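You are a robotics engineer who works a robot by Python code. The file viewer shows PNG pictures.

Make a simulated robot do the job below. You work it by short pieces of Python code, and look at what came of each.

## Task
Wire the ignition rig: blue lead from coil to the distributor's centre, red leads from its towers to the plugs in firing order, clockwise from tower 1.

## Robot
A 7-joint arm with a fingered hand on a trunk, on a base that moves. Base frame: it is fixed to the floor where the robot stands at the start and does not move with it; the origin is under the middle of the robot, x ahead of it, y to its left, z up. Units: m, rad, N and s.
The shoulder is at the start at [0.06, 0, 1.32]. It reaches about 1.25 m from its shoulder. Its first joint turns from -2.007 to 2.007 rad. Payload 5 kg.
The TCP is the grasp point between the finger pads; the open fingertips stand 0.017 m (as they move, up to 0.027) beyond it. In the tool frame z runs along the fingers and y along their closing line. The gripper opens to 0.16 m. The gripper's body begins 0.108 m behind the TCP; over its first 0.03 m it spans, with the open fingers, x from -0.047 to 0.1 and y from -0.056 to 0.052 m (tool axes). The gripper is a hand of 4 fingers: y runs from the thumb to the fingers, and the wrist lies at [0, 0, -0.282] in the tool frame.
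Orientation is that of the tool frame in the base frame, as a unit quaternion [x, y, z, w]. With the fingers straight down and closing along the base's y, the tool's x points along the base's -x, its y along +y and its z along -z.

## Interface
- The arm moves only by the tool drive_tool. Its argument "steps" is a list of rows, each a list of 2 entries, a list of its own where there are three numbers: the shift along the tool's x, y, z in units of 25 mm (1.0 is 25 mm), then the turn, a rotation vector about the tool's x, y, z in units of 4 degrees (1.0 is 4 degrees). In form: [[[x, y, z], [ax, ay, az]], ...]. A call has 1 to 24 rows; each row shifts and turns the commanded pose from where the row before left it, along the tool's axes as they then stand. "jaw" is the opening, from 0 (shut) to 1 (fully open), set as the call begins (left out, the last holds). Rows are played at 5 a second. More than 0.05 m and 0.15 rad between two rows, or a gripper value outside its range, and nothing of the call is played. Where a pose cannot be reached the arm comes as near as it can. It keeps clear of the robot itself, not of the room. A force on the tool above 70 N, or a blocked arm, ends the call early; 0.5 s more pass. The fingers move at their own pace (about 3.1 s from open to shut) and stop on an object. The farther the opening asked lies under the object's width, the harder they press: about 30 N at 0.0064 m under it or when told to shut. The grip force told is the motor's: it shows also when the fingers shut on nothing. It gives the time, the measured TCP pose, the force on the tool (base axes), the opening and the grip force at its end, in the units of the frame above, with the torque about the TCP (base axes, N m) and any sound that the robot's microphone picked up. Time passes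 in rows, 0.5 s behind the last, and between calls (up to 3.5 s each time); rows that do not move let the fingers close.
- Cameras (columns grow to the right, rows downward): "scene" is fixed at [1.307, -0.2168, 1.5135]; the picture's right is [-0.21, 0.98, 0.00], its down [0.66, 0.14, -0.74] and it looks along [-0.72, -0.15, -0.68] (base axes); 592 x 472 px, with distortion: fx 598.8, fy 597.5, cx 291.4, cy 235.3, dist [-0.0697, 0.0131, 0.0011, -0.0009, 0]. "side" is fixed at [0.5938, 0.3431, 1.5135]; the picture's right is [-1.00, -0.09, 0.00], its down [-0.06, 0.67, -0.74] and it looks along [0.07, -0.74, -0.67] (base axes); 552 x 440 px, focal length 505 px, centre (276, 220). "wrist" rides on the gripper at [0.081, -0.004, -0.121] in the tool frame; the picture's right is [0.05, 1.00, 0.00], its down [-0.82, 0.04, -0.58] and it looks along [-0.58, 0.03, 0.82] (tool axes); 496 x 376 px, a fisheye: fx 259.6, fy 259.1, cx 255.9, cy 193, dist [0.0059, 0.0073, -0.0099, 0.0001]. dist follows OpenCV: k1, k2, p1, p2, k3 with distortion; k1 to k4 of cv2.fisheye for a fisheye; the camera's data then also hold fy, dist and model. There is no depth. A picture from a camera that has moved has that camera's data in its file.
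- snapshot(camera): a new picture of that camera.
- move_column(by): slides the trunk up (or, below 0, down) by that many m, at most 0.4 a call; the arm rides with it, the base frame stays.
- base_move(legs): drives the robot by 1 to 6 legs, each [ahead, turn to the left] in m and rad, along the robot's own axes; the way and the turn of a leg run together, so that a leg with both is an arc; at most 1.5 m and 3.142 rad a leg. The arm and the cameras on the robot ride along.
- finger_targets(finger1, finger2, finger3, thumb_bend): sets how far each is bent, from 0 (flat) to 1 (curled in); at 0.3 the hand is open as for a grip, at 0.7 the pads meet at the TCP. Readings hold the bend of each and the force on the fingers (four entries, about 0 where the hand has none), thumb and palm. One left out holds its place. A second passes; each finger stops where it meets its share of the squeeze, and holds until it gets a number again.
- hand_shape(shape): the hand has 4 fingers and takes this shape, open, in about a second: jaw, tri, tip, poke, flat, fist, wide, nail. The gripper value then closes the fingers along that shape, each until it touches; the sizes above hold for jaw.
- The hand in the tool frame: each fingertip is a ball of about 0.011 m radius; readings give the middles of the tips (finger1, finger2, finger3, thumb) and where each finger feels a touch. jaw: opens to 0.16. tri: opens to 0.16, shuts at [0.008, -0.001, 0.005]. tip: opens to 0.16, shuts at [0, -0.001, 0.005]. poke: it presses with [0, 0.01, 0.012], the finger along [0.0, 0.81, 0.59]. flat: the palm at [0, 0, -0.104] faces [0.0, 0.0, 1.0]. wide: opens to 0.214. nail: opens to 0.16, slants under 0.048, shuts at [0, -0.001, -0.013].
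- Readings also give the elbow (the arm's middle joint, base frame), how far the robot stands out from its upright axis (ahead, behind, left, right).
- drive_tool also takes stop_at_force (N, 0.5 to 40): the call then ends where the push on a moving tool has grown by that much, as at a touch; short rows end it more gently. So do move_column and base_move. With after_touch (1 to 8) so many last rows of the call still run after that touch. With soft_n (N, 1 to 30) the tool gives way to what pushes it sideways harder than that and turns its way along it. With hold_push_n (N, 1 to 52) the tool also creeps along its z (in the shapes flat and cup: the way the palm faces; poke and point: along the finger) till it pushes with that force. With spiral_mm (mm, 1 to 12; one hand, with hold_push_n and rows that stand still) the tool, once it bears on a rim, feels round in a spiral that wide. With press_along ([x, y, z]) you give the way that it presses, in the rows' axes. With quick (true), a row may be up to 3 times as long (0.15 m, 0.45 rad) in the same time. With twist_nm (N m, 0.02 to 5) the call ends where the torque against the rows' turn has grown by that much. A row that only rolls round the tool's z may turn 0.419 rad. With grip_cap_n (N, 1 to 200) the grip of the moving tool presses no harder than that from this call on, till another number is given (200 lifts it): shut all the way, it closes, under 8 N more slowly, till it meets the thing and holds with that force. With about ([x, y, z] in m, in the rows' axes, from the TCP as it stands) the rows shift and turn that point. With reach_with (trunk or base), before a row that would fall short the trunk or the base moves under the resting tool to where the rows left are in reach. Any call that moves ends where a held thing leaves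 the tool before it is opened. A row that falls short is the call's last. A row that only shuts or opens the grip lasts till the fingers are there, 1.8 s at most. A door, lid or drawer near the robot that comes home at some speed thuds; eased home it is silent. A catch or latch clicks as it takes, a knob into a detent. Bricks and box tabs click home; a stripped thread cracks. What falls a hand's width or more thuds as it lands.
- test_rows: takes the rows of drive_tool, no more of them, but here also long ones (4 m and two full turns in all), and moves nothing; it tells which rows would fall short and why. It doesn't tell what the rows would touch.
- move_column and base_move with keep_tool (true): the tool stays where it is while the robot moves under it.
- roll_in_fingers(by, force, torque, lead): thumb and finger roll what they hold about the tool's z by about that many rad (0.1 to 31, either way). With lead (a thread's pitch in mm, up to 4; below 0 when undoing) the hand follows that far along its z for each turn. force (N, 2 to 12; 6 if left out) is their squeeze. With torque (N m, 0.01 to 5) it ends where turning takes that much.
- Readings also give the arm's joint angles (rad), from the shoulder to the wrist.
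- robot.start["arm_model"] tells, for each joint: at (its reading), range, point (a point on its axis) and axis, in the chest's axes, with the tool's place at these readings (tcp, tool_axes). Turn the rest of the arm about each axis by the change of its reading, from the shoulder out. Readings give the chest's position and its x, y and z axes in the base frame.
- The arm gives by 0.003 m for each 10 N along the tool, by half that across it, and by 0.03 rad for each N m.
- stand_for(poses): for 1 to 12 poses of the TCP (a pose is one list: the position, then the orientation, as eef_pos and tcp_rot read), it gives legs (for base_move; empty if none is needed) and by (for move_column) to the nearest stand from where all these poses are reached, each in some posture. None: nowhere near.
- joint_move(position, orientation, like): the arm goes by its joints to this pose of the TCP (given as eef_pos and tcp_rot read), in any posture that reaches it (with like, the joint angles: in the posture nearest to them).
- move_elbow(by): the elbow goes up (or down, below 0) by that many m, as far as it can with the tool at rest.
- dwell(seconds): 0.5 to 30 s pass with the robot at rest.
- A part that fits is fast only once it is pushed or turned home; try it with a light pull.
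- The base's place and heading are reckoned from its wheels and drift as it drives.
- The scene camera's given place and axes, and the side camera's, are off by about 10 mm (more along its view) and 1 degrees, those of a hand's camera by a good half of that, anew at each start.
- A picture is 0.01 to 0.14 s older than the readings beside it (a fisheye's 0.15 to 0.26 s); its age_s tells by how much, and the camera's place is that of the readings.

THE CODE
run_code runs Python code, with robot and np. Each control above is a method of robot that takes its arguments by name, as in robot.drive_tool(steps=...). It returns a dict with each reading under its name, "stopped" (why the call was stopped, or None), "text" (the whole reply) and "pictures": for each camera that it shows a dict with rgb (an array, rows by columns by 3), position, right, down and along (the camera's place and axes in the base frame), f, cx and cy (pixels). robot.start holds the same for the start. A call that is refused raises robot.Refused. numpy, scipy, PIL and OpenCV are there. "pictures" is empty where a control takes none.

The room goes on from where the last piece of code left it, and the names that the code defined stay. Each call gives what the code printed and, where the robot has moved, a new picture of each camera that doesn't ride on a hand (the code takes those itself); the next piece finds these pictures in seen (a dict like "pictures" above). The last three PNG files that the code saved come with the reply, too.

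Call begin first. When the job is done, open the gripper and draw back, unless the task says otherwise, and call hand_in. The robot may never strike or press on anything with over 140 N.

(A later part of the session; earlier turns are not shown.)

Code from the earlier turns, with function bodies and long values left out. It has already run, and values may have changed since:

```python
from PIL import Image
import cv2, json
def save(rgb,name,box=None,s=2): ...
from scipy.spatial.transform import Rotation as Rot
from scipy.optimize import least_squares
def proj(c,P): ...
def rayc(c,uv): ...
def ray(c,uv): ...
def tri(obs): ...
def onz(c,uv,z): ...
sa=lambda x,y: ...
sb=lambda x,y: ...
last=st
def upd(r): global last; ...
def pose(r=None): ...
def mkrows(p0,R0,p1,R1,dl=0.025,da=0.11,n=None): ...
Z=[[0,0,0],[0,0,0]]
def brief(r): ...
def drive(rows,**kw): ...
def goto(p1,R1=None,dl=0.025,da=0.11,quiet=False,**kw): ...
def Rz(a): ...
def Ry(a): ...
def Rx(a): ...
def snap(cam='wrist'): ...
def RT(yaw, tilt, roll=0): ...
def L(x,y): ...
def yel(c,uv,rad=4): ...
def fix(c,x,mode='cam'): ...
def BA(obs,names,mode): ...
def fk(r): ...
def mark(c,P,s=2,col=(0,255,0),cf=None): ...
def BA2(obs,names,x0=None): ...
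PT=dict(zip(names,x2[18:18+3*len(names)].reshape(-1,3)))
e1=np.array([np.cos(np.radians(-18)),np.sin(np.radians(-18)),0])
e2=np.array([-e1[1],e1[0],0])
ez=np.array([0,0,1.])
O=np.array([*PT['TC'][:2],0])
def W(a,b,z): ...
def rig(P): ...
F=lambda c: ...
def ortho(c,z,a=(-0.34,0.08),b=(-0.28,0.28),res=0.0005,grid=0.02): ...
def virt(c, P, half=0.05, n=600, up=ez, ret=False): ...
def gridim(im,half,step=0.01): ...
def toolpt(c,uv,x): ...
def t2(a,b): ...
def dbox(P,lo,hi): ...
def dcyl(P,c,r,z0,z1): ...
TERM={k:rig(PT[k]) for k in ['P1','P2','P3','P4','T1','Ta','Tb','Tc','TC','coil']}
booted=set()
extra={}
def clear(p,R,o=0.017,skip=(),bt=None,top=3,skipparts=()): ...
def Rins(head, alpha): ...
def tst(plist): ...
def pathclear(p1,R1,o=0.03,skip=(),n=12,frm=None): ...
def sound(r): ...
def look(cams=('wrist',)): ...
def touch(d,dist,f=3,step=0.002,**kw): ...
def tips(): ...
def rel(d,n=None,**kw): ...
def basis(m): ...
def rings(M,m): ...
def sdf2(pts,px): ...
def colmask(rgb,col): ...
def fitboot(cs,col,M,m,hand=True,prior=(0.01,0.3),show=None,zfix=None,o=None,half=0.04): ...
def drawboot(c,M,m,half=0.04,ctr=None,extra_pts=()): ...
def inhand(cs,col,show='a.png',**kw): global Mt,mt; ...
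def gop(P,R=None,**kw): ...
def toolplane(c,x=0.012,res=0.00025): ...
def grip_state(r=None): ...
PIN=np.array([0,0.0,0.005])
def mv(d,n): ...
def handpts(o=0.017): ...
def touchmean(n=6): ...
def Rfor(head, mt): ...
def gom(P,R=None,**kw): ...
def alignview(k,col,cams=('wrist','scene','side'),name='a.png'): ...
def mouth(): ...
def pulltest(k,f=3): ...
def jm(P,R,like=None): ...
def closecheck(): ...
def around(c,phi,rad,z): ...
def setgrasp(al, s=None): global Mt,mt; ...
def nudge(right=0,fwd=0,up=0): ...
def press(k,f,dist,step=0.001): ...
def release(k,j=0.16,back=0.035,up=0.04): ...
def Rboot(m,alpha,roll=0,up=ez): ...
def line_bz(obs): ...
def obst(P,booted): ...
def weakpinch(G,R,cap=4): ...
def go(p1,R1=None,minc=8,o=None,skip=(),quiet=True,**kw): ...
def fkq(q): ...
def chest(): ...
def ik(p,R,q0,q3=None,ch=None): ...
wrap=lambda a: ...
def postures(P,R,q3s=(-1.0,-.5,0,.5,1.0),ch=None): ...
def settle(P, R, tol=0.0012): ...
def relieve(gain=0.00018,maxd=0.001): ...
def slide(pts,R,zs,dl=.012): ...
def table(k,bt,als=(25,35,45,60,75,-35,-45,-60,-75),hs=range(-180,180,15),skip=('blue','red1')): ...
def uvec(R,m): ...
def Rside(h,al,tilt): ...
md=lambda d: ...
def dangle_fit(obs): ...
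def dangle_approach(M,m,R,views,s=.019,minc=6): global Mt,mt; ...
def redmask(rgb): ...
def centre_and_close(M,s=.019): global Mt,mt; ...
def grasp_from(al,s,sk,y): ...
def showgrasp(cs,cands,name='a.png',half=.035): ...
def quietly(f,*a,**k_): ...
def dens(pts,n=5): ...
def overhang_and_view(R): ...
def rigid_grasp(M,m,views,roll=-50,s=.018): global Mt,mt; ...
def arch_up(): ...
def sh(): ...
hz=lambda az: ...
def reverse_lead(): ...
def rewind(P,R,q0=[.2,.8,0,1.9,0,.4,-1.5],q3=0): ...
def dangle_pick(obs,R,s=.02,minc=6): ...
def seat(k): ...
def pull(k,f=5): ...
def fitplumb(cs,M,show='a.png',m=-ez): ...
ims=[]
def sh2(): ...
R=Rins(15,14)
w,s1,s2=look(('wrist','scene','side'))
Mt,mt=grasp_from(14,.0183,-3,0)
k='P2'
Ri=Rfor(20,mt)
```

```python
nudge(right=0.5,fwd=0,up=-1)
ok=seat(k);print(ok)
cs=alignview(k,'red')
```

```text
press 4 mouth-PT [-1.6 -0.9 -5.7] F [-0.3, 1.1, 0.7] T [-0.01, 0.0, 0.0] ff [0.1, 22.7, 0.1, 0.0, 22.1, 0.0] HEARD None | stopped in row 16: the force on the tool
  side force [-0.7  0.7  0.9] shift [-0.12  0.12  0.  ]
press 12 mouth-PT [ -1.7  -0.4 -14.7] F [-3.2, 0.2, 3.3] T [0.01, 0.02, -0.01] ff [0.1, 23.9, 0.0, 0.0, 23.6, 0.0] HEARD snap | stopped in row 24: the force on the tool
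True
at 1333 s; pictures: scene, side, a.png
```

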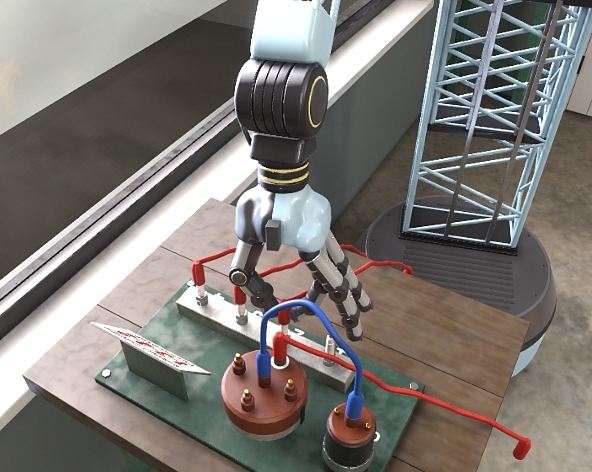

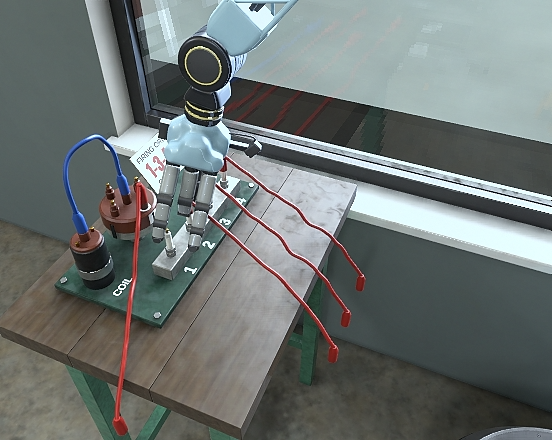

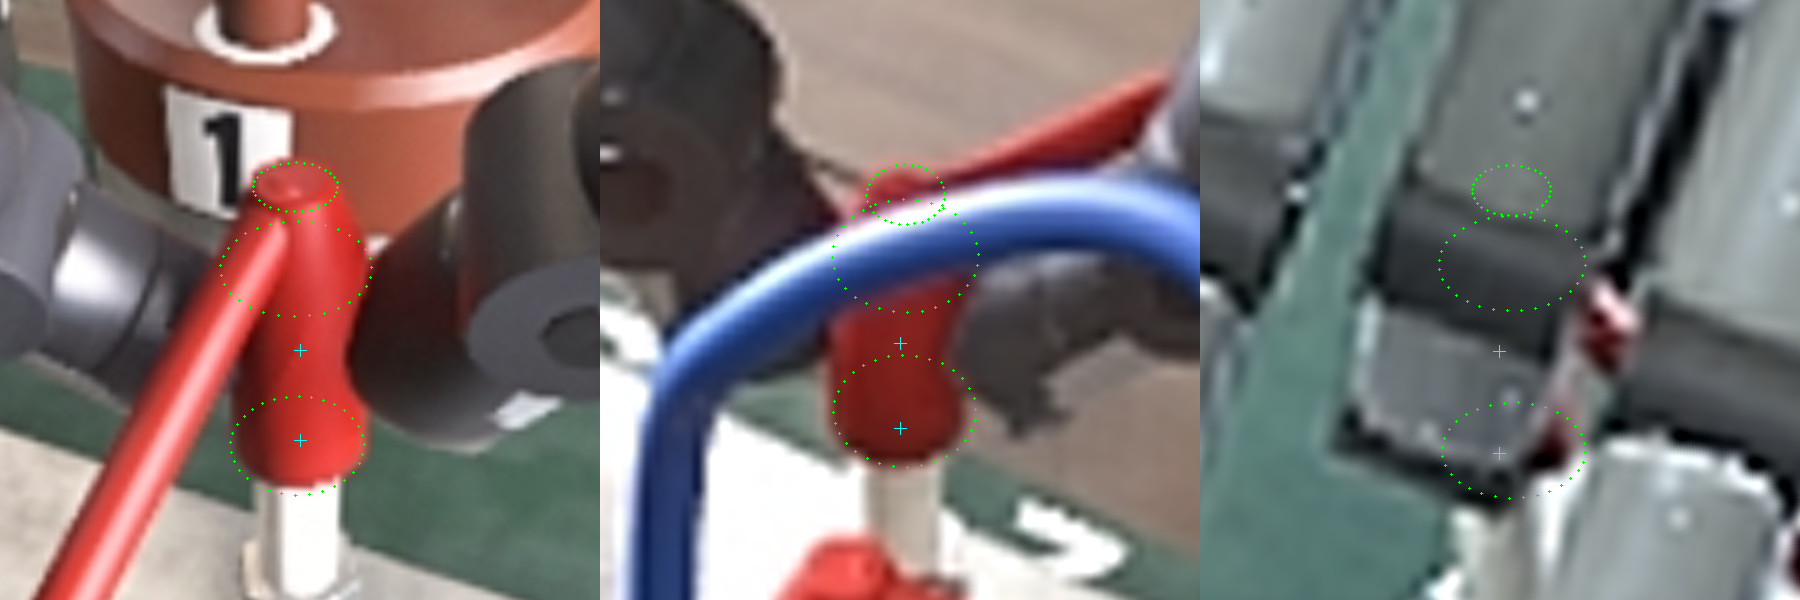

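```python
def letgo(k,j=.15,up=.06,skip=()):
    drive([Z]*2,jaw=j);drive([Z]*3);grip_state();booted.add(k)
    p,R=pose();return go(p+up*ez,R,skip=(k,)+tuple(skip),dl=.008,minc=-2,stop_at_force=5)
pull(k);letgo(k,skip=('P3','red3','red1'))
gop(W(-.2,0,1.03),Rins(10,5))
extra['red2']=(dens(np.array([[-.105,-.035,.925],[-.2,-.005,.87],[-.284,.02,.832],[-.35,.04,.805],[-.40,.05,.76],[-.42,.055,.725],[-.42,.055,.69]])),.005)
B=set(booted)
table('Tc',B,als=(0,10,20,30,-10,-20),skip=('red2','red3','red4'))
table('Tc',B,als=(0,10,20,30,-10,-20),skip=('red2','red3','red4','blue'))
table('Tb',B|{'Tc'},als=(0,10,20,30,-10,-20),skip=('red2','red3','red4'))
table('Tb',B|{'Tc'},als=(0,10,20,30,-10,-20),skip=('red2','red3','red4','blue'))
table('Ta',B|{'Tc','Tb'},als=(0,10,20,30,-10,-20),skip=('red2','red3','red4'))
table('Ta',B|{'Tc','Tb'},als=(0,10,20,30,-10,-20),skip=('red2','red3','red4','blue'))
```

```text
pull from Fz 2.82 : rose 1.5 stopped [-1.8, -0.4, -0.2] None
reseat [ -1.2  -0.7 -13.3] None
  t 1341.2 op 0.0233 F 0.0 [0.0, 0.1, 0.0, 0.0, 0.0, 0.0] tips [[29.9, 125.8, -15.3], [-0.4, 22.6, 5.7], [-30.4, 122.4, -14.4], [-0.5, -24.9, 3.7]] touch [] 
at [-0.1051 -0.0348  0.9633] err 1.8mm 0.1deg clr (17.5, 'i3', 'P1') F [0.0, -0.3, -0.6] q [0.759, 1.033, 0.463, 1.47, -0.436, 0.55, -1.782] elb [-0.51 -0.13  1.55]  
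at [-0.1998 -0.0001  1.0302] err 0.3mm 0.3deg clr (18.2, 'ttip', 'P2') F [0.3, 0.2, 1.0] q [0.642, 0.803, 0.356, 1.703, -0.398, 0.616, -1.511] elb [-0.55 -0.07  1.64]  
Tc booted ['P2', 'P3', 'P4', 'T1', 'TC', 'coil']
      -180 -165 -150 -135 -120 -105  -90  -75  -60  -45  -30  -15    0   15   30   45   60   75   90  105  120  135  150  165
   0     .    .    .    .    .    .    .   -2    .    .    .    .    .    .    .    .    .    .    .    .    .    .    .    .
  10     .    .    .    .    .    .    .    .    .    .    .    .    .    .    .    .    1    .   12    .    9    1   -2    .
  20     .    .    .    .    .    .    .    .    .    .    .    .    .    .    .    .    1    .   12    .   10    4    0    .
  30     .    .    .    .    .    .    .    .    .    .    .    .    .    .    .   -2   -2    .   10    .   10    3    0    .
 -10     .    .    .    .    .    .    .    .    .    .    .    .    .    .    .    .    0    .    .   -1   11    2    .    .
 -20     .    .    .    .    .    .    .    .    .    .    .    .    .    .    .    .    4    8    7   11   10    5    1    .
Tc booted ['P2', 'P3', 'P4', 'T1', 'TC', 'coil']
      -180 -165 -150 -135 -120 -105  -90  -75  -60  -45  -30  -15    0   15   30   45   60   75   90  105  120  135  150  165
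   0     .    .    .    .    .    6   14   17   12    5   -1    .    .    .   -2    .   -2    .   13    .    8   -1    .    .
  10     .    .    .    .    .    0   10   17   11    4    .    .    .    .    .    .    1    .   12    .    9    1   -2    .
  20     .    .    .    .    .    .    4   15   10    1    .    .    .    .    .    .    1    .   12    .   10    4    0    .
  30     .    .    .    .    .    .   -1   11    8    0    .    .    .    .    .   -2   -2    .   10    .   10    3    0    .
 -10     .    .    .    .    .    .   13    .    8   -2    .    .    .    .    .    .    0    9   16   17   11    6    0    .
 -20     .    .    .    .    .    .    8    .    3    .    .    .    .    .    .    .    4   11   17   16   10    5    1    .
Tb booted ['P2', 'P3', 'P4', 'T1', 'TC', 'Tc', 'coil']
      -180 -165 -150 -135 -120 -105  -90  -75  -60  -45  -30  -15    0   15   30   45   60   75   90  105  120  135  150  165
   0     .    .    .    .    .    .    .    .    .    .    .    .    .    .    .    .    .    .    .    .    .    .    .    .
  10     2    .    .    .    .    .    .    .    .    .    .    .    .    .    .    .    .    .    .    .    .    .    1    .
  20     3   11    7   -2    .    .    .    .    .    .    .    .    .    .    .    .    .    .    .    .    .    .    3    .
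  30     2   14    9    3    0    .    .    .    .    .    .    .    .    .    .    .    .    .    .    .    .   -2    5    .
 -10     .    .    .    .    .    .    .    .    .    .    .    .    .    .    .    .    .    .    .    .    .    .    .   -2
 -20     .    .    .    .    .    .    .    .    .    .    .    .    .    .    .    .    .    .    .    .    .    .    0    4
Tb booted ['P2', 'P3', 'P4', 'T1', 'TC', 'Tc', 'coil']
      -180 -165 -150 -135 -120 -105  -90  -75  -60  -45  -30  -15    0   15   30   45   60   75   90  105  120  135  150  165
   0     8    6    2    2    .    .    .    .    .    .    .    6    .    4    .    0   -2    .    .    .   -2    .   -2    0
  10     5    9    6    4   -2    .    .    .    .    .    .    0    .    7    .    .    .    .    .    .    .    .    1    .
  20     3   11   10    4    0    .    .    .    .    .    .    .    .    5    .    .    .    .    .    .    .    .    3    .
  30     2   14    9    3    0    .    .    .    .    .    .    .    .    0    .    .    .    .    .    .    .   -2    5    .
 -10     .    0    .    0    0    .    .    .    .    .    .    2   11    3   -1    0    .    .    .    .    .    .    0    9
 -20     .    .    .    .    1    .    .    .    .    .    .    .    8    0   -2    .    .    .    .    .    .    .    4   11
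Ta booted ['P2', 'P3', 'P4', 'T1', 'TC', 'Tb', 'Tc', 'coil']
      -180 -165 -150 -135 -120 -105  -90  -75  -60  -45  -30  -15    0   15   30   45   60   75   90  105  120  135  150  165
   0     .    .    .    .    .    .    .    .    .    .    .    .    .    .    .    .    .    .    .    .    .    .    .    .
  10     .    .    .    .    .    .    .    .    .    .    .    .    .    .    .    .    .    .    .    .    .    .    .    .
  20     .    .    .    .    .    .    .    .    .    .    .    .    .    .    .    .    .    .    .    .    .    .    .    .
  30     .    .    .    .    .    .    .    .    .    .    .    .    .    .    .    .    .    .    .    .    .   -2    .    .
 -10     .    .    .    .    .    .    .    .    .    .    .    .    .    .    .    .    .    .    .    .    .    .    .    .
 -20     .    .    .    .    .    .    .    .    .    .    .    .    .    .    .    .    .    .    .    .    .    .    .    .
Ta booted ['P2', 'P3', 'P4', 'T1', 'TC', 'Tb', 'Tc', 'coil']
      -180 -165 -150 -135 -120 -105  -90  -75  -60  -45  -30  -15    0   15   30   45   60   75   90  105  120  135  150  165
   0     .    .   -2    .   -2    7    6    2    .    .    .    .    .    .    .    .    .    5    7    0    .    .   -2    .
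  10     .    .    .    .    1   10    7    3   -1    .    .    .    .    .    .    .    .    0    4   -2    .    .    .    .
  20     .    .    .    .    3   12    9    3    0    .    .    .    .    .    .    .    .    .    2    .    .    .    .    .
  30     .    .    .   -2    5   13   10    4    0    .    .    .    .    .    .    .    .    .   -1    .    .   -2    .    .
 -10     .    .    .    .    0    9    8    3   -2    .    .    .    .    .    .    .    .    2    5    0    .    .    .    .
 -20     .    .    .    .    4   11    9    4   -1    .    .    .    .    .    .    .    .    .    2    .    .    .    .    .
at 1346 s; pictures: scene, side
```

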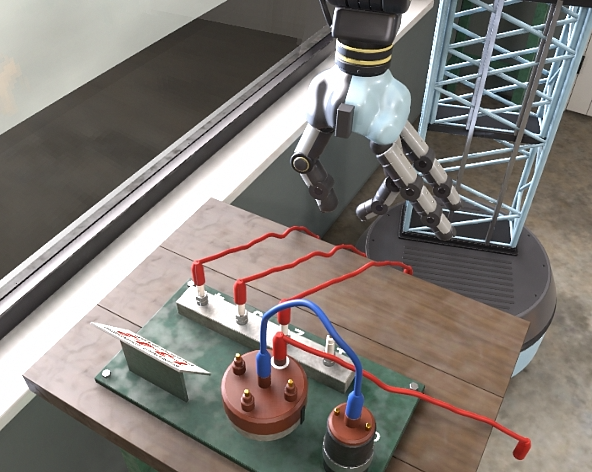

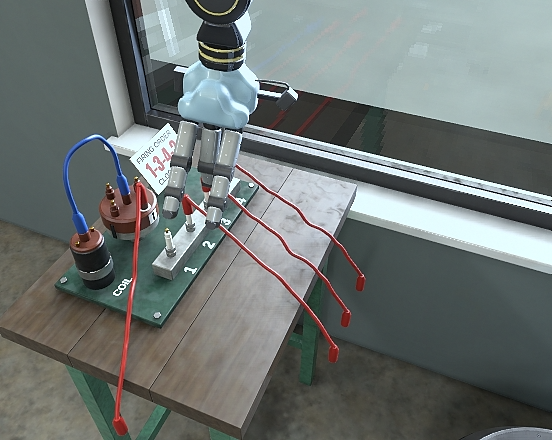

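```python
cp,cR=chest()
poses={'Tc':(PT['Tc']+.006*ez,Rins(90,20)),'Tb':(PT['Tb']+.006*ez,Rins(-167,22)),'Tb up':(PT['Tb']+.12*ez+.04*e1,Rins(-167,22)),'Ta':(PT['Ta']+.006*ez,Rins(-103,18)),'pick':(W(-.42,.055,.71),Rins(-10,20)),'pick4':(W(-.425,-.15,.70),Rins(0,22))}
for d in (.12,.16,.20):
    print('=== d',d)
    for n,(P,R_) in poses.items():
        print(n);postures(P,R_,q3s=(0,.6) if n=='Tc' else (0,),ch=(cp+d*e1,cR))
```

```text
=== d 0.12
Tc
   [0.54 1.12 0.   1.24 0.44 0.91 2.63] flip [-2.7  -0.91 -0.52] elbow [-0.35 -0.06  1.5 ]
   [ 0.86  1.21  0.6   1.24 -0.29  0.88  3.06] flip [ 2.85 -0.88 -0.08] elbow [-0.38 -0.18  1.46]
Tb
   [ 0.34  1.46  0.    0.5  -0.09  1.55  1.34] flip [ 3.05 -1.55 -1.8 ] elbow [-0.3   0.03  1.34]
Tb up
  q3 0 none
Ta
   [ 0.22  1.12  0.    1.23 -0.38  0.93  0.57] flip [ 2.77 -0.93 -2.57] elbow [-0.34  0.09  1.5 ]
pick
   [ 0.22  1.34  0.    2.36 -3.03  0.9   1.75] flip [ 0.11 -0.9  -1.39] elbow [-0.31  0.09  1.39]
pick4
   [0.94 1.33 0.   2.26 2.83 0.79 1.2 ] flip [-0.31 -0.79 -1.94] elbow [-0.4  -0.24  1.4 ]
=== d 0.16
Tc
   [0.55 1.05 0.   1.39 0.47 0.83 2.57] flip [-2.68 -0.83 -0.57] elbow [-0.32 -0.06  1.53]
   [ 0.91  1.16  0.6   1.39 -0.29  0.8   3.07] flip [ 2.85 -0.8  -0.07] elbow [-0.36 -0.2   1.49]
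Tb
   [ 0.34  1.3   0.    0.84 -0.09  1.37  1.36] flip [ 3.05 -1.37 -1.79] elbow [-0.27  0.03  1.41]
Tb up
   [ 0.34  1.3   0.    0.59 -0.09  1.63  1.33] flip [ 3.05 -1.63 -1.81] elbow [-0.27  0.03  1.42]
Ta
   [ 0.22  1.05  0.    1.38 -0.4   0.85  0.61] flip [ 2.74 -0.85 -2.53] elbow [-0.31  0.09  1.53]
pick
   [ 0.21  1.39  0.    2.42 -3.03  1.01  1.78] flip [ 0.11 -1.01 -1.37] elbow [-0.27  0.1   1.37]
pick4
   [1.02 1.36 0.   2.31 2.81 0.85 1.12] flip [-0.33 -0.85 -2.02] elbow [-0.38 -0.28  1.39]
=== d 0.2
Tc
   [0.56 1.   0.   1.53 0.5  0.77 2.51] flip [-2.64 -0.77 -0.63] elbow [-0.29 -0.06  1.56]
   [ 0.95  1.11  0.6   1.53 -0.3   0.73  3.07] flip [ 2.84 -0.73 -0.07] elbow [-0.34 -0.21  1.51]
Tb
   [ 0.34  1.2   0.    1.06 -0.1   1.25  1.37] flip [ 3.04 -1.25 -1.77] elbow [-0.24  0.03  1.46]
Tb up
   [ 0.34  1.15  0.    0.89 -0.09  1.47  1.35] flip [ 3.05 -1.47 -1.8 ] elbow [-0.25  0.03  1.49]
Ta
   [ 0.21  1.    0.    1.52 -0.43  0.77  0.66] flip [ 2.71 -0.77 -2.48] elbow [-0.28  0.09  1.56]
pick
   [ 0.19  1.45  0.    2.47 -3.03  1.12  1.81] flip [ 0.11 -1.12 -1.34] elbow [-0.23  0.11  1.34]
pick4
   [1.11 1.39 0.   2.36 2.79 0.91 1.03] flip [-0.35 -0.91 -2.11] elbow [-0.38 -0.31  1.37]
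at 1346 s; pictures: none, as the robot has not moved
```

```python
import inspect
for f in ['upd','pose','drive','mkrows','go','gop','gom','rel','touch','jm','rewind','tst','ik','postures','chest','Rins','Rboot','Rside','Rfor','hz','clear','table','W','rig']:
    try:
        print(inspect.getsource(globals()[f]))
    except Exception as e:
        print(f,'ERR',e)
```

```text
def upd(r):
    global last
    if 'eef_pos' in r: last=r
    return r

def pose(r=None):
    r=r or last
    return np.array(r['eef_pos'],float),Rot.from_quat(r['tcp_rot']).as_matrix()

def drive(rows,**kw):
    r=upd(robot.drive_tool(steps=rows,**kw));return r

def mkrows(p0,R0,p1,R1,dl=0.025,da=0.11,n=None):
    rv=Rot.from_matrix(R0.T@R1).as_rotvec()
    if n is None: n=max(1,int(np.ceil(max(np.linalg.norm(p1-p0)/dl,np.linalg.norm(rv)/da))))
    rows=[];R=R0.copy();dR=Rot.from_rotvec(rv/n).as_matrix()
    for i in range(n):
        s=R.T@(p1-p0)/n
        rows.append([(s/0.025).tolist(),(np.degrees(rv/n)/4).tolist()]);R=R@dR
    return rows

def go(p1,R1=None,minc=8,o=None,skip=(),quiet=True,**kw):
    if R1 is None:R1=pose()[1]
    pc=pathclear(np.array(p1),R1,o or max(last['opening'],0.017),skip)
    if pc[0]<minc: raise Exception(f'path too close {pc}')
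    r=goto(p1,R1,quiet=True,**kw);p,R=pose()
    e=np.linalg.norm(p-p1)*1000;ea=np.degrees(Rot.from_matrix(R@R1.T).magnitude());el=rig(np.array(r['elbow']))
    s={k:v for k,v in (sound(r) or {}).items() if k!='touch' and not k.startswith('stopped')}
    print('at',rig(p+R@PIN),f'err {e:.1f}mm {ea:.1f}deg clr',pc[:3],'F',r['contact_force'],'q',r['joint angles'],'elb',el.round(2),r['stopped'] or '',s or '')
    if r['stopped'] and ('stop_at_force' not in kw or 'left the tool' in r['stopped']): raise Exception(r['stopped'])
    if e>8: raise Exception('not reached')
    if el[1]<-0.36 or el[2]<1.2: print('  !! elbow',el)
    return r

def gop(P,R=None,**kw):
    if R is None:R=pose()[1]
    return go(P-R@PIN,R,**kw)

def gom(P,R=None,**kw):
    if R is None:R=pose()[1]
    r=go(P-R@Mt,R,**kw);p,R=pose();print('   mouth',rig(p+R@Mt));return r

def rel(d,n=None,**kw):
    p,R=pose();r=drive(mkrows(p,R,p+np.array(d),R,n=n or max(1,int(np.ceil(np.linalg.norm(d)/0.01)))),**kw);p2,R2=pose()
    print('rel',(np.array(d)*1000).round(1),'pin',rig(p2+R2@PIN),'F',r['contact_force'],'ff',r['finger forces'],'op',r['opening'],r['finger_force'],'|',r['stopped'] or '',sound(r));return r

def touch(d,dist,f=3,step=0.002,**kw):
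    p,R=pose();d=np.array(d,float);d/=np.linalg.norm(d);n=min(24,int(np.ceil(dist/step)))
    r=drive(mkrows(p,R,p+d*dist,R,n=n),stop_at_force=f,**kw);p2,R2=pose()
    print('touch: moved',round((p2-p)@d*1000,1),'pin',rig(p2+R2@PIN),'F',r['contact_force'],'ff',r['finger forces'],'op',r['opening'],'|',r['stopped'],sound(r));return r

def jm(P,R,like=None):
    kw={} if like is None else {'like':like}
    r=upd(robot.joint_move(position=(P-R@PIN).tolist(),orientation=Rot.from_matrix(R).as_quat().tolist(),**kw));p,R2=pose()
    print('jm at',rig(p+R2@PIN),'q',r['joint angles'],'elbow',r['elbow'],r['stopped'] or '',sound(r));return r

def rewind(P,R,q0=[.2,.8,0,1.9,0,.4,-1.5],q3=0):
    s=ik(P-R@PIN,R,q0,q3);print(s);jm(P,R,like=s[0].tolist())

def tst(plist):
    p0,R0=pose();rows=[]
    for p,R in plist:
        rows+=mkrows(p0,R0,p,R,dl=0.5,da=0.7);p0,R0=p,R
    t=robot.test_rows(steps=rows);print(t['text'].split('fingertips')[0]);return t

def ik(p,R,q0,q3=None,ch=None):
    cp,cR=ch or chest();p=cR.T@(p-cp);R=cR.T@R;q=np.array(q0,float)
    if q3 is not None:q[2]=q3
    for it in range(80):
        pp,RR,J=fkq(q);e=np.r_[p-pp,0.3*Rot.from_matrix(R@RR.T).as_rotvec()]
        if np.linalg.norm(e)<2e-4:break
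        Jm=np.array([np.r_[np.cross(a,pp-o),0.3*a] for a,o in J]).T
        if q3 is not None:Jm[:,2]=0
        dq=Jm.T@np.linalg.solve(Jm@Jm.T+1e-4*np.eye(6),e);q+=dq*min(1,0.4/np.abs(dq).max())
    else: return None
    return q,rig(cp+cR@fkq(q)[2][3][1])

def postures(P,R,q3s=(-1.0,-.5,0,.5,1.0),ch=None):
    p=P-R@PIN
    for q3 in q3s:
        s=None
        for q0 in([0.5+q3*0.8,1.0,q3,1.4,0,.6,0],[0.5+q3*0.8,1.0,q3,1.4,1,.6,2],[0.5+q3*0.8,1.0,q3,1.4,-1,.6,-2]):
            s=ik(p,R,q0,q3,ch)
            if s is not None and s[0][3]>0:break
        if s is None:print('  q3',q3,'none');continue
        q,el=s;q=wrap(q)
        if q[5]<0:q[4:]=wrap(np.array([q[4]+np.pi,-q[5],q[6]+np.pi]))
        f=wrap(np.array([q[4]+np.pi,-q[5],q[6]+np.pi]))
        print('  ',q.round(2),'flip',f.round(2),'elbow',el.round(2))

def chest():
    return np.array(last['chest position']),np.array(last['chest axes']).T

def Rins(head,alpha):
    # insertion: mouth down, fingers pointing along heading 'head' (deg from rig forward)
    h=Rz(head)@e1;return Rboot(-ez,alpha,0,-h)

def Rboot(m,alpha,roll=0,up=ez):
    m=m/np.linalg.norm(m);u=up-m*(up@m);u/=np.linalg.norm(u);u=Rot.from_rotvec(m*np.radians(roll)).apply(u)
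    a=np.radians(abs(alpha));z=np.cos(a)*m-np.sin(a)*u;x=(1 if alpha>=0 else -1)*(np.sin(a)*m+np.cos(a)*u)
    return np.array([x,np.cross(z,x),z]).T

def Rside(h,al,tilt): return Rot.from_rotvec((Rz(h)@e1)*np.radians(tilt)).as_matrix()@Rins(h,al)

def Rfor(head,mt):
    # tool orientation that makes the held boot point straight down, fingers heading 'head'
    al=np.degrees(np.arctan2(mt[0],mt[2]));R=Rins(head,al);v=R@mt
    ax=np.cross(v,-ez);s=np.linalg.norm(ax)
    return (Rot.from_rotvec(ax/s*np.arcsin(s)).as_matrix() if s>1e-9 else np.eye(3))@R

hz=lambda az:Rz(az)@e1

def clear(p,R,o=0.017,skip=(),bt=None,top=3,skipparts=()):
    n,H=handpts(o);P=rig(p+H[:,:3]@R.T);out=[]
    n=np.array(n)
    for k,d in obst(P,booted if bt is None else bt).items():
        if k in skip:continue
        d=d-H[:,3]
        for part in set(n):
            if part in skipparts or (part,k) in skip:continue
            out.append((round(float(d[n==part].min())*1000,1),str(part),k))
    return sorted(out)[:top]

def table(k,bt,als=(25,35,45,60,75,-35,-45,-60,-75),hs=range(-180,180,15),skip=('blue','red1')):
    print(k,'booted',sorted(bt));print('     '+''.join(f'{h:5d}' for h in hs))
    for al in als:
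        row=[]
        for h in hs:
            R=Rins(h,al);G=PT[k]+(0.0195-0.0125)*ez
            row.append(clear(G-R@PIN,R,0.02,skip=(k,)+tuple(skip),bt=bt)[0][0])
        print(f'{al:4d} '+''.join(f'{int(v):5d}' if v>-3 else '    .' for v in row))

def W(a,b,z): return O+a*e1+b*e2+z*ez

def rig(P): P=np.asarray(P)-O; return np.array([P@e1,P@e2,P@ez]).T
at 1346 s; pictures: none, as the robot has not moved
```

```python
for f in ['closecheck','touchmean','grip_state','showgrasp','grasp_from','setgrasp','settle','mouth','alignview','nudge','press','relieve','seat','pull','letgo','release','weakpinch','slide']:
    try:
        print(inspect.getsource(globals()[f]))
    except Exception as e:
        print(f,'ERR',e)
print(e1,e2,O,PIN)
print(PT); print(TERM); print(booted); print({k:np.shape(v) for k,v in extra.items()} if isinstance(extra,dict) else type(extra))
print({k:v for k,v in last.items() if k not in('pictures','text')})
```

```text
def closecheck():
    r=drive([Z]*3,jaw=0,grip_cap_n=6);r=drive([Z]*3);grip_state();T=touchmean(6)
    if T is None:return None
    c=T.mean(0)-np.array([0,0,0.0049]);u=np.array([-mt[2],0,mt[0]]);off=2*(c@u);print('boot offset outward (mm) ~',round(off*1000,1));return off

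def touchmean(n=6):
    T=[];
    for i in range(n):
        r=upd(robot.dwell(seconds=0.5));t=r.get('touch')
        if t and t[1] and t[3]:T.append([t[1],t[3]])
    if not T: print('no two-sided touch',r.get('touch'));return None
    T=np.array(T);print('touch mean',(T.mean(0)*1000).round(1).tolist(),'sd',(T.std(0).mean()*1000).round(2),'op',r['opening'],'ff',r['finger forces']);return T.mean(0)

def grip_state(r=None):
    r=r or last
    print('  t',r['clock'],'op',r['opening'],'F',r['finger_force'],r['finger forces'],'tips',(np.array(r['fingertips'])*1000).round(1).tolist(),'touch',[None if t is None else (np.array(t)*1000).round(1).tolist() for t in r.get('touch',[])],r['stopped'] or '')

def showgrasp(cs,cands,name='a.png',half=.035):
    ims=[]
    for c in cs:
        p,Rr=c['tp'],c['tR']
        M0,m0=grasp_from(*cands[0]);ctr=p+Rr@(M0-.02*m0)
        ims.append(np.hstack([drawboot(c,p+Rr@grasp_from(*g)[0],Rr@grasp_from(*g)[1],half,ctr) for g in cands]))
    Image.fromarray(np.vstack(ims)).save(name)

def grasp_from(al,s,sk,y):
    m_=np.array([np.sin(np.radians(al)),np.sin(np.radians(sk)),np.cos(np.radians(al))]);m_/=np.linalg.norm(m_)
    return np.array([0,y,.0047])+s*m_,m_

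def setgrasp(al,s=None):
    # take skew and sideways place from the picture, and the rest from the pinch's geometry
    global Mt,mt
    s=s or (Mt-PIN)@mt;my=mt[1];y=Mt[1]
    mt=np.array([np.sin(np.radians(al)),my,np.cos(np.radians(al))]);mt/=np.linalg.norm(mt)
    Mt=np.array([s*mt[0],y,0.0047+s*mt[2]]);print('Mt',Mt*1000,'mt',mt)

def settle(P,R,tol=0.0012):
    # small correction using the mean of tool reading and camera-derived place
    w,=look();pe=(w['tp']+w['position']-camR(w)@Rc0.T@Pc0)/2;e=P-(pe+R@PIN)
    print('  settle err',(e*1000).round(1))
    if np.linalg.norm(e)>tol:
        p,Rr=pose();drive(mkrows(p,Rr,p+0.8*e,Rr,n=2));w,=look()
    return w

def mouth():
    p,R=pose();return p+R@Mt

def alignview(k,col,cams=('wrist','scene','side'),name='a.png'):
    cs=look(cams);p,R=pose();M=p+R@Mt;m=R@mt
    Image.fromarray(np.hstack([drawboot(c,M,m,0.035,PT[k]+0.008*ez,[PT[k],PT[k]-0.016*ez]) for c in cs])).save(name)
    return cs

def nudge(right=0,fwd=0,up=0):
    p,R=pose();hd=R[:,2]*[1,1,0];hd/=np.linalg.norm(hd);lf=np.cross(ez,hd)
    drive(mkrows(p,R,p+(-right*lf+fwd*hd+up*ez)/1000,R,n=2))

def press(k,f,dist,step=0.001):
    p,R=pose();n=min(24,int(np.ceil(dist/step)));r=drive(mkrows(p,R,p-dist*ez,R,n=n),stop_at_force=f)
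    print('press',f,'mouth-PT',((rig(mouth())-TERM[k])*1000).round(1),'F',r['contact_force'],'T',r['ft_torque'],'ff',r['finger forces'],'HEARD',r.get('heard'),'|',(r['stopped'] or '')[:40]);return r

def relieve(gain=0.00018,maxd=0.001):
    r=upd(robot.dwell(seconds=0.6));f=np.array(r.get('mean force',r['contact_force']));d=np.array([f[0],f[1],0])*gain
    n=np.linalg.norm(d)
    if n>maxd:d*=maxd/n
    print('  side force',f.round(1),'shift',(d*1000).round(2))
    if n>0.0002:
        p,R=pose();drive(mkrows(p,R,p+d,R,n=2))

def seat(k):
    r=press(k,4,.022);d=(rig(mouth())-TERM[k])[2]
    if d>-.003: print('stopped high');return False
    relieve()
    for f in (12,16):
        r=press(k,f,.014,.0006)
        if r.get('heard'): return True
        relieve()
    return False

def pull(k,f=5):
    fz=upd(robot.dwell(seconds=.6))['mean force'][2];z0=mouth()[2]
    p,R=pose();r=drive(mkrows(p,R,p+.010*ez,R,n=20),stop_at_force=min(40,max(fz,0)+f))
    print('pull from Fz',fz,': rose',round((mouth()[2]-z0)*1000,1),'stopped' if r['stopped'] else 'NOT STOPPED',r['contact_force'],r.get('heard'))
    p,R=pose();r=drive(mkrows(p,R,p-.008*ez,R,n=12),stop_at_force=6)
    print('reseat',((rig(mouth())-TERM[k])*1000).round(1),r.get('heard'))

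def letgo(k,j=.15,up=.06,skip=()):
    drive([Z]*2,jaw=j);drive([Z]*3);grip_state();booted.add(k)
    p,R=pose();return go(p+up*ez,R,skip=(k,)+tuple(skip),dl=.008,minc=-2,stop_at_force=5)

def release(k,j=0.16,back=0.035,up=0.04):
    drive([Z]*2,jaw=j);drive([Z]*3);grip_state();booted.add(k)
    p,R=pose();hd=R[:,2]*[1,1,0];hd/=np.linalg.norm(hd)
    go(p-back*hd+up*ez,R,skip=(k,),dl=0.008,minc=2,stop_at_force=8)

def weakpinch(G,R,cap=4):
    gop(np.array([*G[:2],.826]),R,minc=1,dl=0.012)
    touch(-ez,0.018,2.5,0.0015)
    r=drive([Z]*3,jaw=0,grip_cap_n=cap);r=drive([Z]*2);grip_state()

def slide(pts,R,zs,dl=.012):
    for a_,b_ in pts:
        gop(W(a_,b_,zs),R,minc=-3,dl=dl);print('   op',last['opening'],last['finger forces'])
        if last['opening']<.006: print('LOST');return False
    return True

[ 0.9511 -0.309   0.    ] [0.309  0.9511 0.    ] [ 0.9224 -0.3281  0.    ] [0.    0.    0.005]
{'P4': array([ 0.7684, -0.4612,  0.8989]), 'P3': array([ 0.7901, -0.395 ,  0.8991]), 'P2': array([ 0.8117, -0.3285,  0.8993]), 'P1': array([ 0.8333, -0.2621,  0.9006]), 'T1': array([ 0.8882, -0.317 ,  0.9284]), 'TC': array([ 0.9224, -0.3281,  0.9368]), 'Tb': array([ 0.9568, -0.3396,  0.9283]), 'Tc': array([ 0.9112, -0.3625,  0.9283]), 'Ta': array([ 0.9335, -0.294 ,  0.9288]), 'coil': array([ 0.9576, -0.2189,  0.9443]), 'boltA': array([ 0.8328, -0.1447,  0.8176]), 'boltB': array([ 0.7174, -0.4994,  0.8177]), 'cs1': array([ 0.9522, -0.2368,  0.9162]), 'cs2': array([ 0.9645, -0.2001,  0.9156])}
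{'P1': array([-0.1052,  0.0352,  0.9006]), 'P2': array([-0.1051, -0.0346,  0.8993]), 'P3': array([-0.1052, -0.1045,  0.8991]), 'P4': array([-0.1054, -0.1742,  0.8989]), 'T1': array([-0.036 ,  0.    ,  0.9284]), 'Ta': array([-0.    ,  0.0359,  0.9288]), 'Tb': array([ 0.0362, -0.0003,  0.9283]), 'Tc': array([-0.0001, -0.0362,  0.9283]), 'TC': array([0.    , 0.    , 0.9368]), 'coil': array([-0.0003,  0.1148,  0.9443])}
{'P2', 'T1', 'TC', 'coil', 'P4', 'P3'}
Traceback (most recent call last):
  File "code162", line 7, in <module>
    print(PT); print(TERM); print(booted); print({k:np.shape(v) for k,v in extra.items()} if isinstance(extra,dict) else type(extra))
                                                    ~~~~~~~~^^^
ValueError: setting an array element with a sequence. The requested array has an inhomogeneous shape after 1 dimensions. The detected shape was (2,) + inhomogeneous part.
at 1346 s; pictures: none, as the robot has not moved
```

```python
print({k:(np.shape(v[0]),v[1]) for k,v in extra.items()})
print({k:v for k,v in last.items() if k not in('pictures','text')})
w,s1,s2=look(('wrist','scene','side'))
save(w['rgb'],'a.png');save(s1['rgb'],'b.png');save(s2['rgb'],'c.png')
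```

```text
{'blue': ((25, 3), 0.006), 'red1': ((28, 3), 0.005), 'red4': ((31, 3), 0.005), 'red3': ((31, 3), 0.005), 'red2': ((31, 3), 0.005)}
{'stopped': None, 'clock': 1346.1, 'eef_pos': [0.7319, -0.2664, 1.0352], 'tcp_rot': [0.068, 0.997, -0.001, 0.045], 'contact_force': [0.3, 0.2, 1.0], 'ft_torque': [0.0, 0.01, 0.0], 'opening': 0.0233, 'finger_force': 0.1, 'shape': 'tip', 'bend': [0.01, 0.64, 0.02, 0.64], 'finger forces': [0.0, 0.0, 0.0, 0.0, 0.0, 0.1], 'fingertips': [[0.0299, 0.1258, -0.0153], [-0.0004, 0.0226, 0.0057], [-0.0304, 0.1224, -0.0144], [-0.0005, -0.0249, 0.0037]], 'joint angles': [0.642, 0.803, 0.356, 1.703, -0.398, 0.616, -1.511], 'elbow': [0.3786, -0.221, 1.6406], "joints allow a turn about the tool's z of": [5.585, -1.92], 'trunk travel left (down, up)': [-0.677, 0.313], 'robot x, y, heading': [-0.0046, 0.0023, -0.001], 'stands out': [0.79, 0.31, 0.35, 0.35], 'chest position': [-0.0006, 0.0002, 1.3218], 'chest axes': [[1.0, 0.0, -0.0001], [0.0, 1.0, 0.0], [0.0001, 0.0, 1.0]]}
at 1347 s; pictures: scene, side, a.png, b.png, c.png
```

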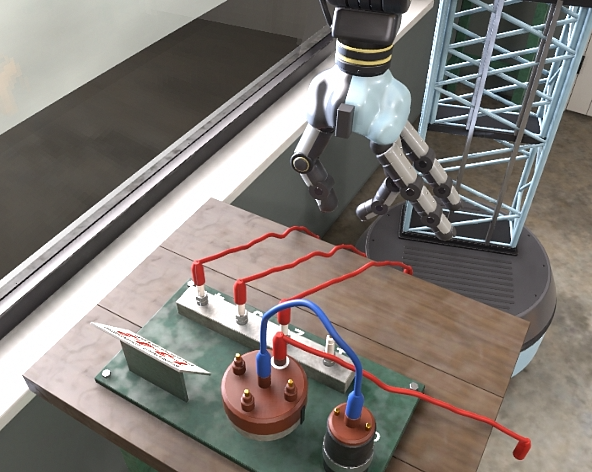

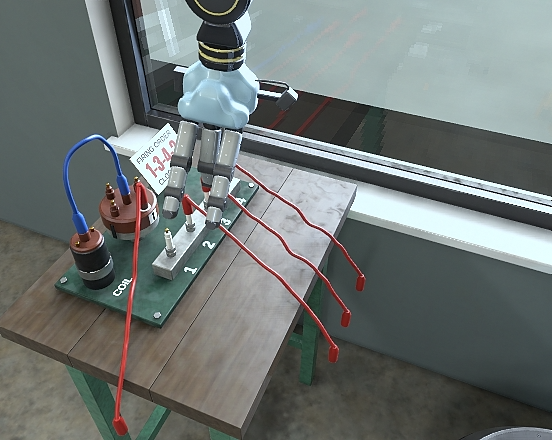

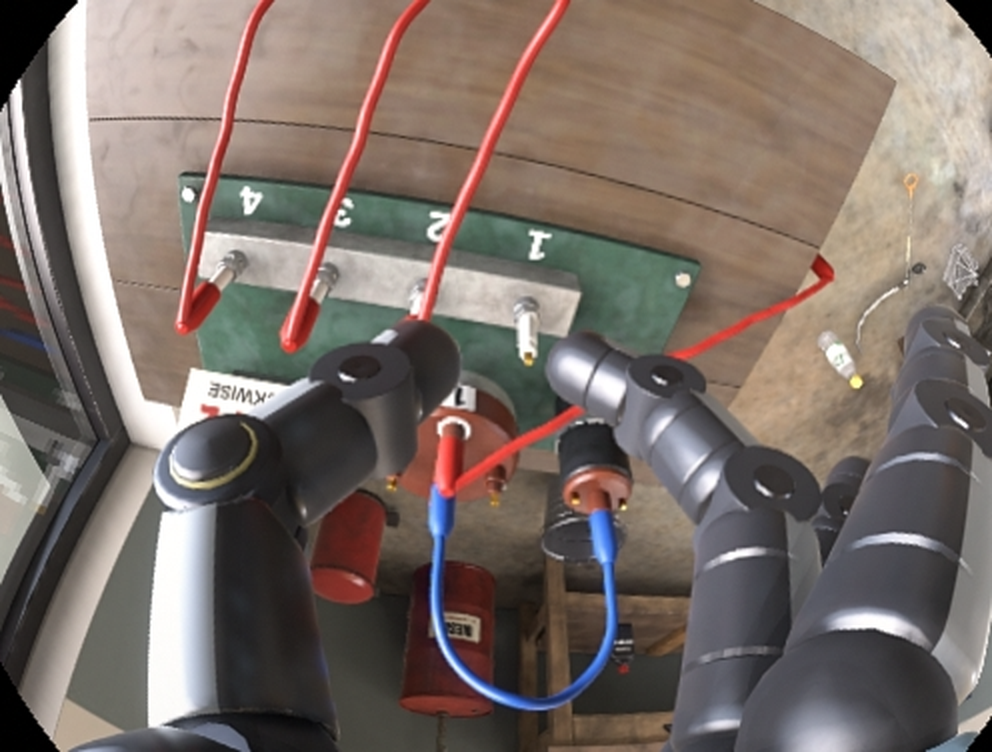

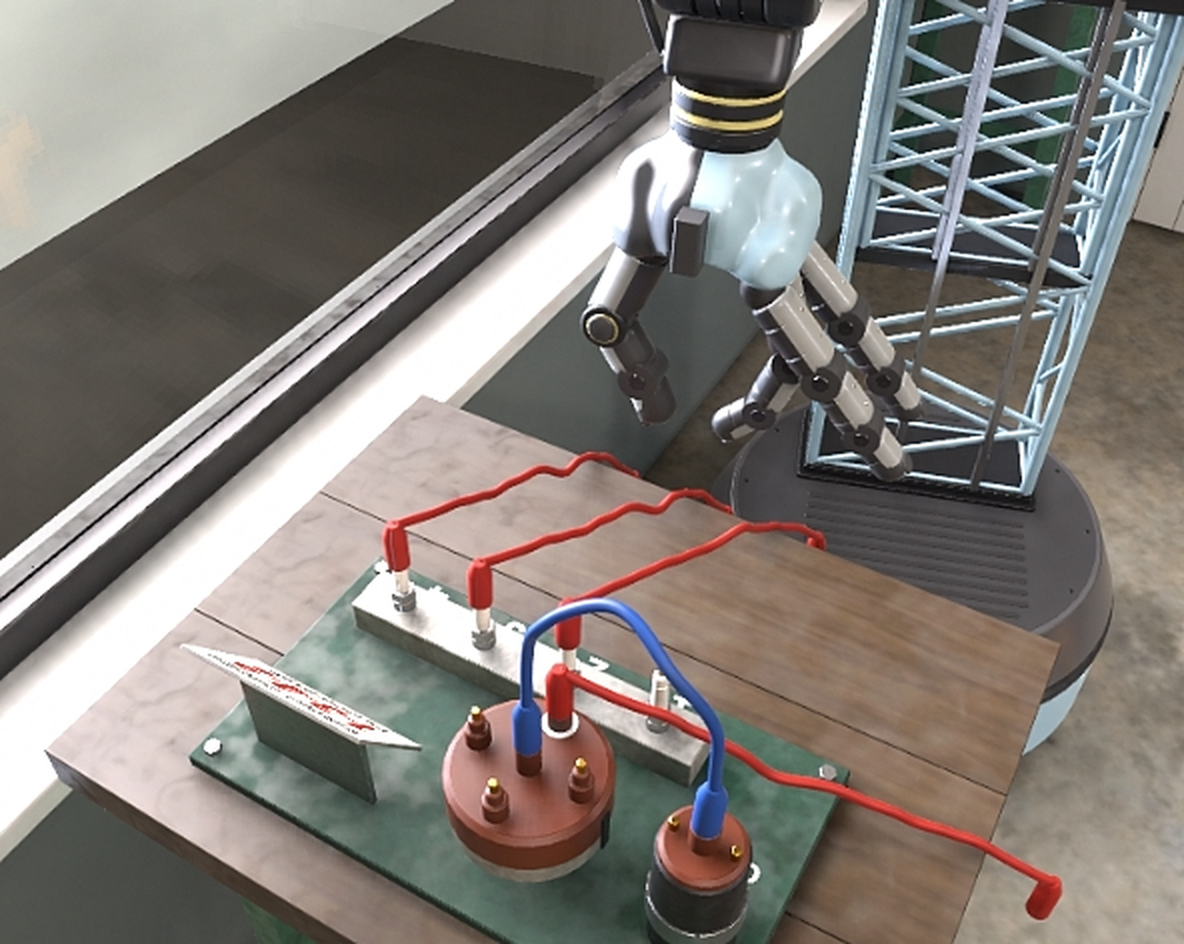

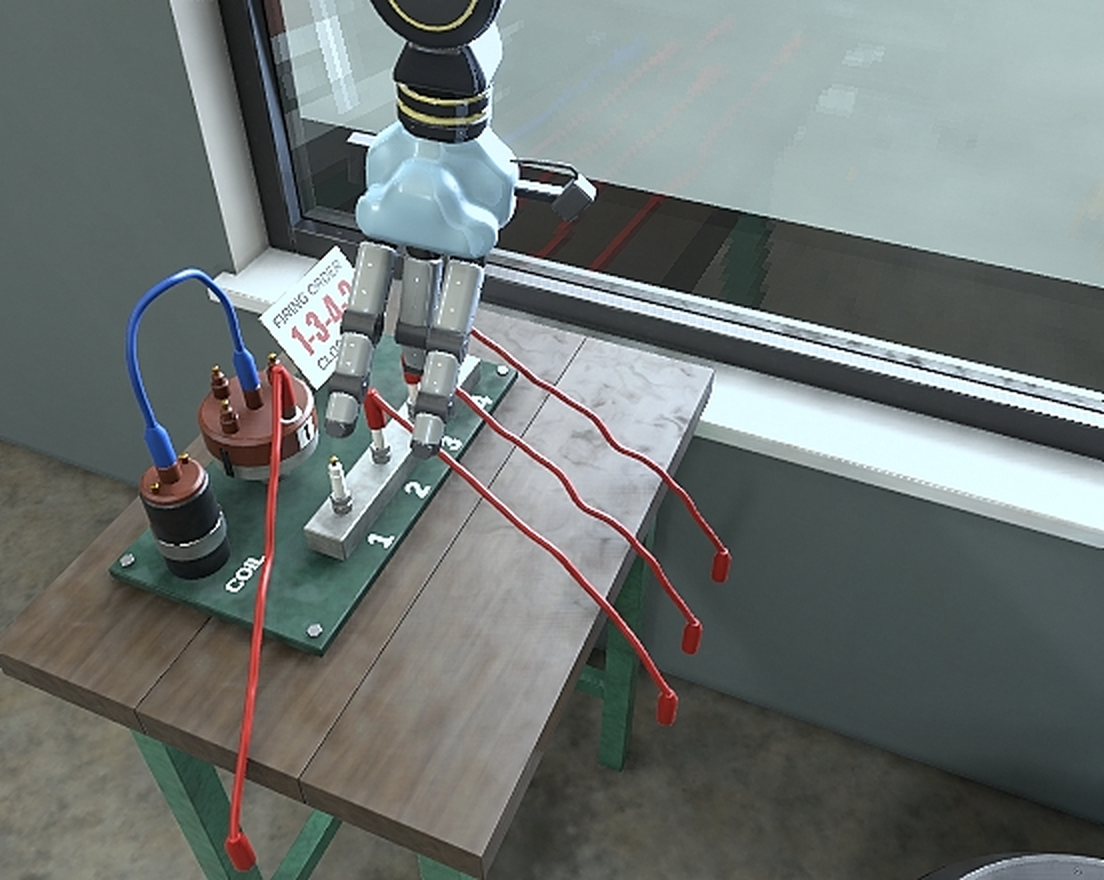

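```python
drive([Z]*2,jaw=.7);drive([Z]*6)
refs=[look()[0] for i in range(3)]
ref_pose=pose()
r=upd(robot.base_move(legs=[[0,-0.314],[0.18,0]],keep_tool=True));print(r['text'][:1200])
aft=[look()[0] for i in range(3)]
print(pose()[0]-ref_pose[0],Rot.from_matrix(pose()[1]@ref_pose[1].T).as_rotvec())
Image.fromarray(np.hstack([refs[0]['rgb'],aft[0]['rgb']])).resize((1488,564)).save('a.png')
```

```text
clock: 1359.5
eef_pos: [0.734, -0.2649, 1.0362]
tcp_rot: [0.068, 0.997, -0.001, 0.045]
contact_force: [0.2, -0.1, 0.6]
ft_torque: [0.02, 0.01, 0.05]
opening: 0.1089
finger_force: 0.0
shape: tip
bend: [0.01, 0.42, 0.02, 0.43]
finger forces: [0.1, 0.0, 0.1, 0.0, 0.1, 0.0]
fingertips: [[0.0299, 0.1258, -0.0153], [-0.0001, 0.0663, 0.0067], [-0.0304, 0.1224, -0.0144], [-0.0001, -0.0695, 0.0036]]
joint angles: [0.365, 0.583, 0.356, 2.196, -0.511, 0.347, -1.342]
elbow: [0.4784, -0.2545, 1.7193]
trunk travel left (down, up): [-0.677, 0.313]
robot x, y, heading: [0.1749, -0.0532, -0.316]
stands out: [0.641, 0.31, 0.35, 0.35]
chest position: [0.1716, -0.0552, 1.3217]
chest axes: [[0.9509, -0.3095, 0.0002], [0.3095, 0.9509, -0.0001], [-0.0001, 0.0001, 1.0]]
[0.0014 0.0009 0.0009] [0. 0. 0.]
at 1361 s; pictures: scene, side, a.png
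```

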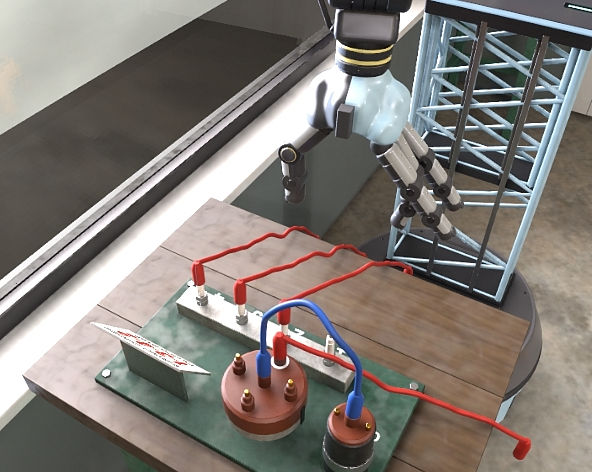

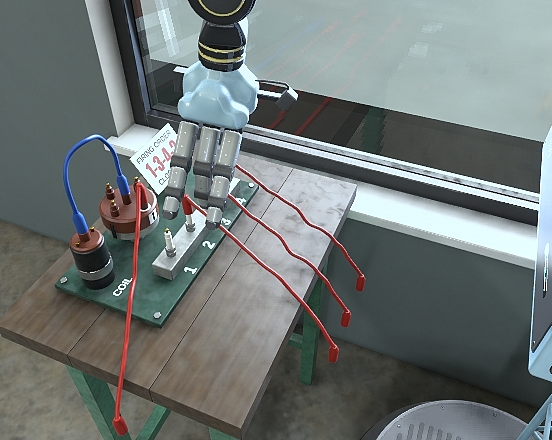

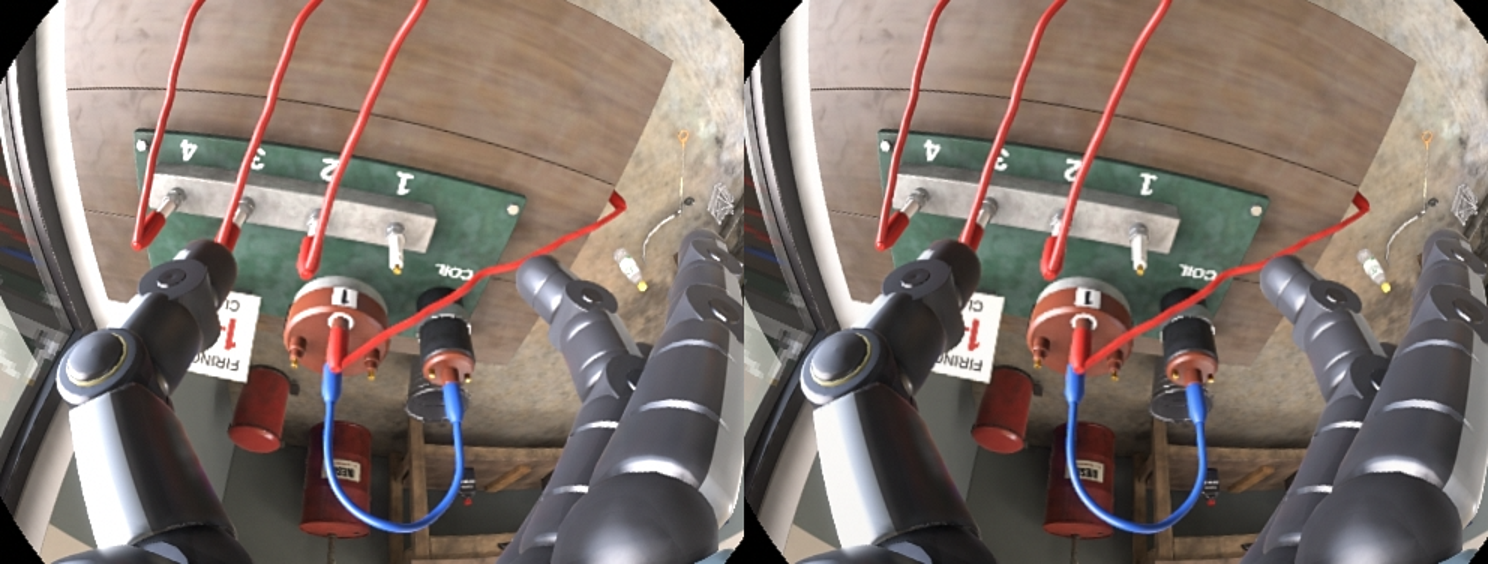

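```python
A=np.mean([c['rgb'].astype(np.float32) for c in refs],0);B=np.mean([c['rgb'].astype(np.float32) for c in aft],0)
gA=cv2.cvtColor(A,cv2.COLOR_RGB2GRAY).astype(np.uint8);gB=cv2.cvtColor(B,cv2.COLOR_RGB2GRAY).astype(np.uint8)
pts={k:PT[k] for k in('P1','Ta','Tc','boltA','boltB','cs1','cs2')}
pts.update({'T1':PT['T1']-.01*ez,'coilb':PT['coil']+.01*ez,'n1':onz(F(refs[0]),(404/1.5,184/1.5),.813),'n4':onz(F(refs[0]),(187/1.5,150/1.5),.813),'P4b':PT['P4']-.04*ez,'P1b':PT['P1']-.04*ez})
P3d=np.array(list(pts.values()));uv0=proj(F(refs[0]),P3d).astype(np.float32)
uv1,st,er=cv2.calcOpticalFlowPyrLK(gA,gB,uv0.reshape(-1,1,2),None,winSize=(13,13),maxLevel=1)
uv1=uv1.reshape(-1,2);print(np.c_[uv0,uv1-uv0].round(2))
def corr(c,x):
    d=dict(c);Rr=Rot.from_rotvec([0,0,x[3]]).as_matrix();t=x[:3]+O-Rr@O
    for k in('position','tp'):d[k]=Rr@np.array(c[k])+t
    for k in('right','down','along'):d[k]=Rr@np.array(c[k])
    d['tR']=Rr@c['tR'];return d
s=least_squares(lambda x:(proj(F(corr(aft[0],x*1e-3)),P3d)-uv1).ravel(),np.zeros(4)+.01,diff_step=None,loss='soft_l1');print(s.x,np.abs(s.fun).mean())
for c in refs+aft: print(c['tp'],c['position'])
```

```text
[[264.86 179.16  -0.35   0.55]
 [247.61 249.3   -0.57   0.26]
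 [196.54 241.39  -0.63   0.36]
 [341.8  139.25  -0.51   0.66]
 [ 94.32  96.43  -0.21   0.38]
 [287.7  247.53  -0.57   0.68]
 [311.59 250.07  -0.65   0.39]
 [226.38 223.45  -0.51   0.5 ]
 [302.42 270.22  -0.75  -0.16]
 [269.33 122.67  -0.37   0.51]
 [124.67 100.    -0.23   0.3 ]
 [113.83 135.24  -0.26   0.36]
 [264.04 160.51  -0.71   0.74]]
[-2.2524 -0.1845  0.1003  1.6318] 0.09871223947849636
[ 0.7327 -0.2659  1.0351] [ 0.6414 -0.2579  1.1474]
[ 0.7327 -0.2659  1.0351] [ 0.6414 -0.2579  1.1474]
[ 0.7327 -0.2659  1.0351] [ 0.6427 -0.2575  1.1482]
[ 0.7342 -0.2651  1.036 ] [ 0.6435 -0.2566  1.1467]
[ 0.7341 -0.265   1.036 ] [ 0.6434 -0.2566  1.1467]
[ 0.7341 -0.265   1.036 ] [ 0.6434 -0.2566  1.1467]
at 1361 s; pictures: none, as the robot has not moved
```

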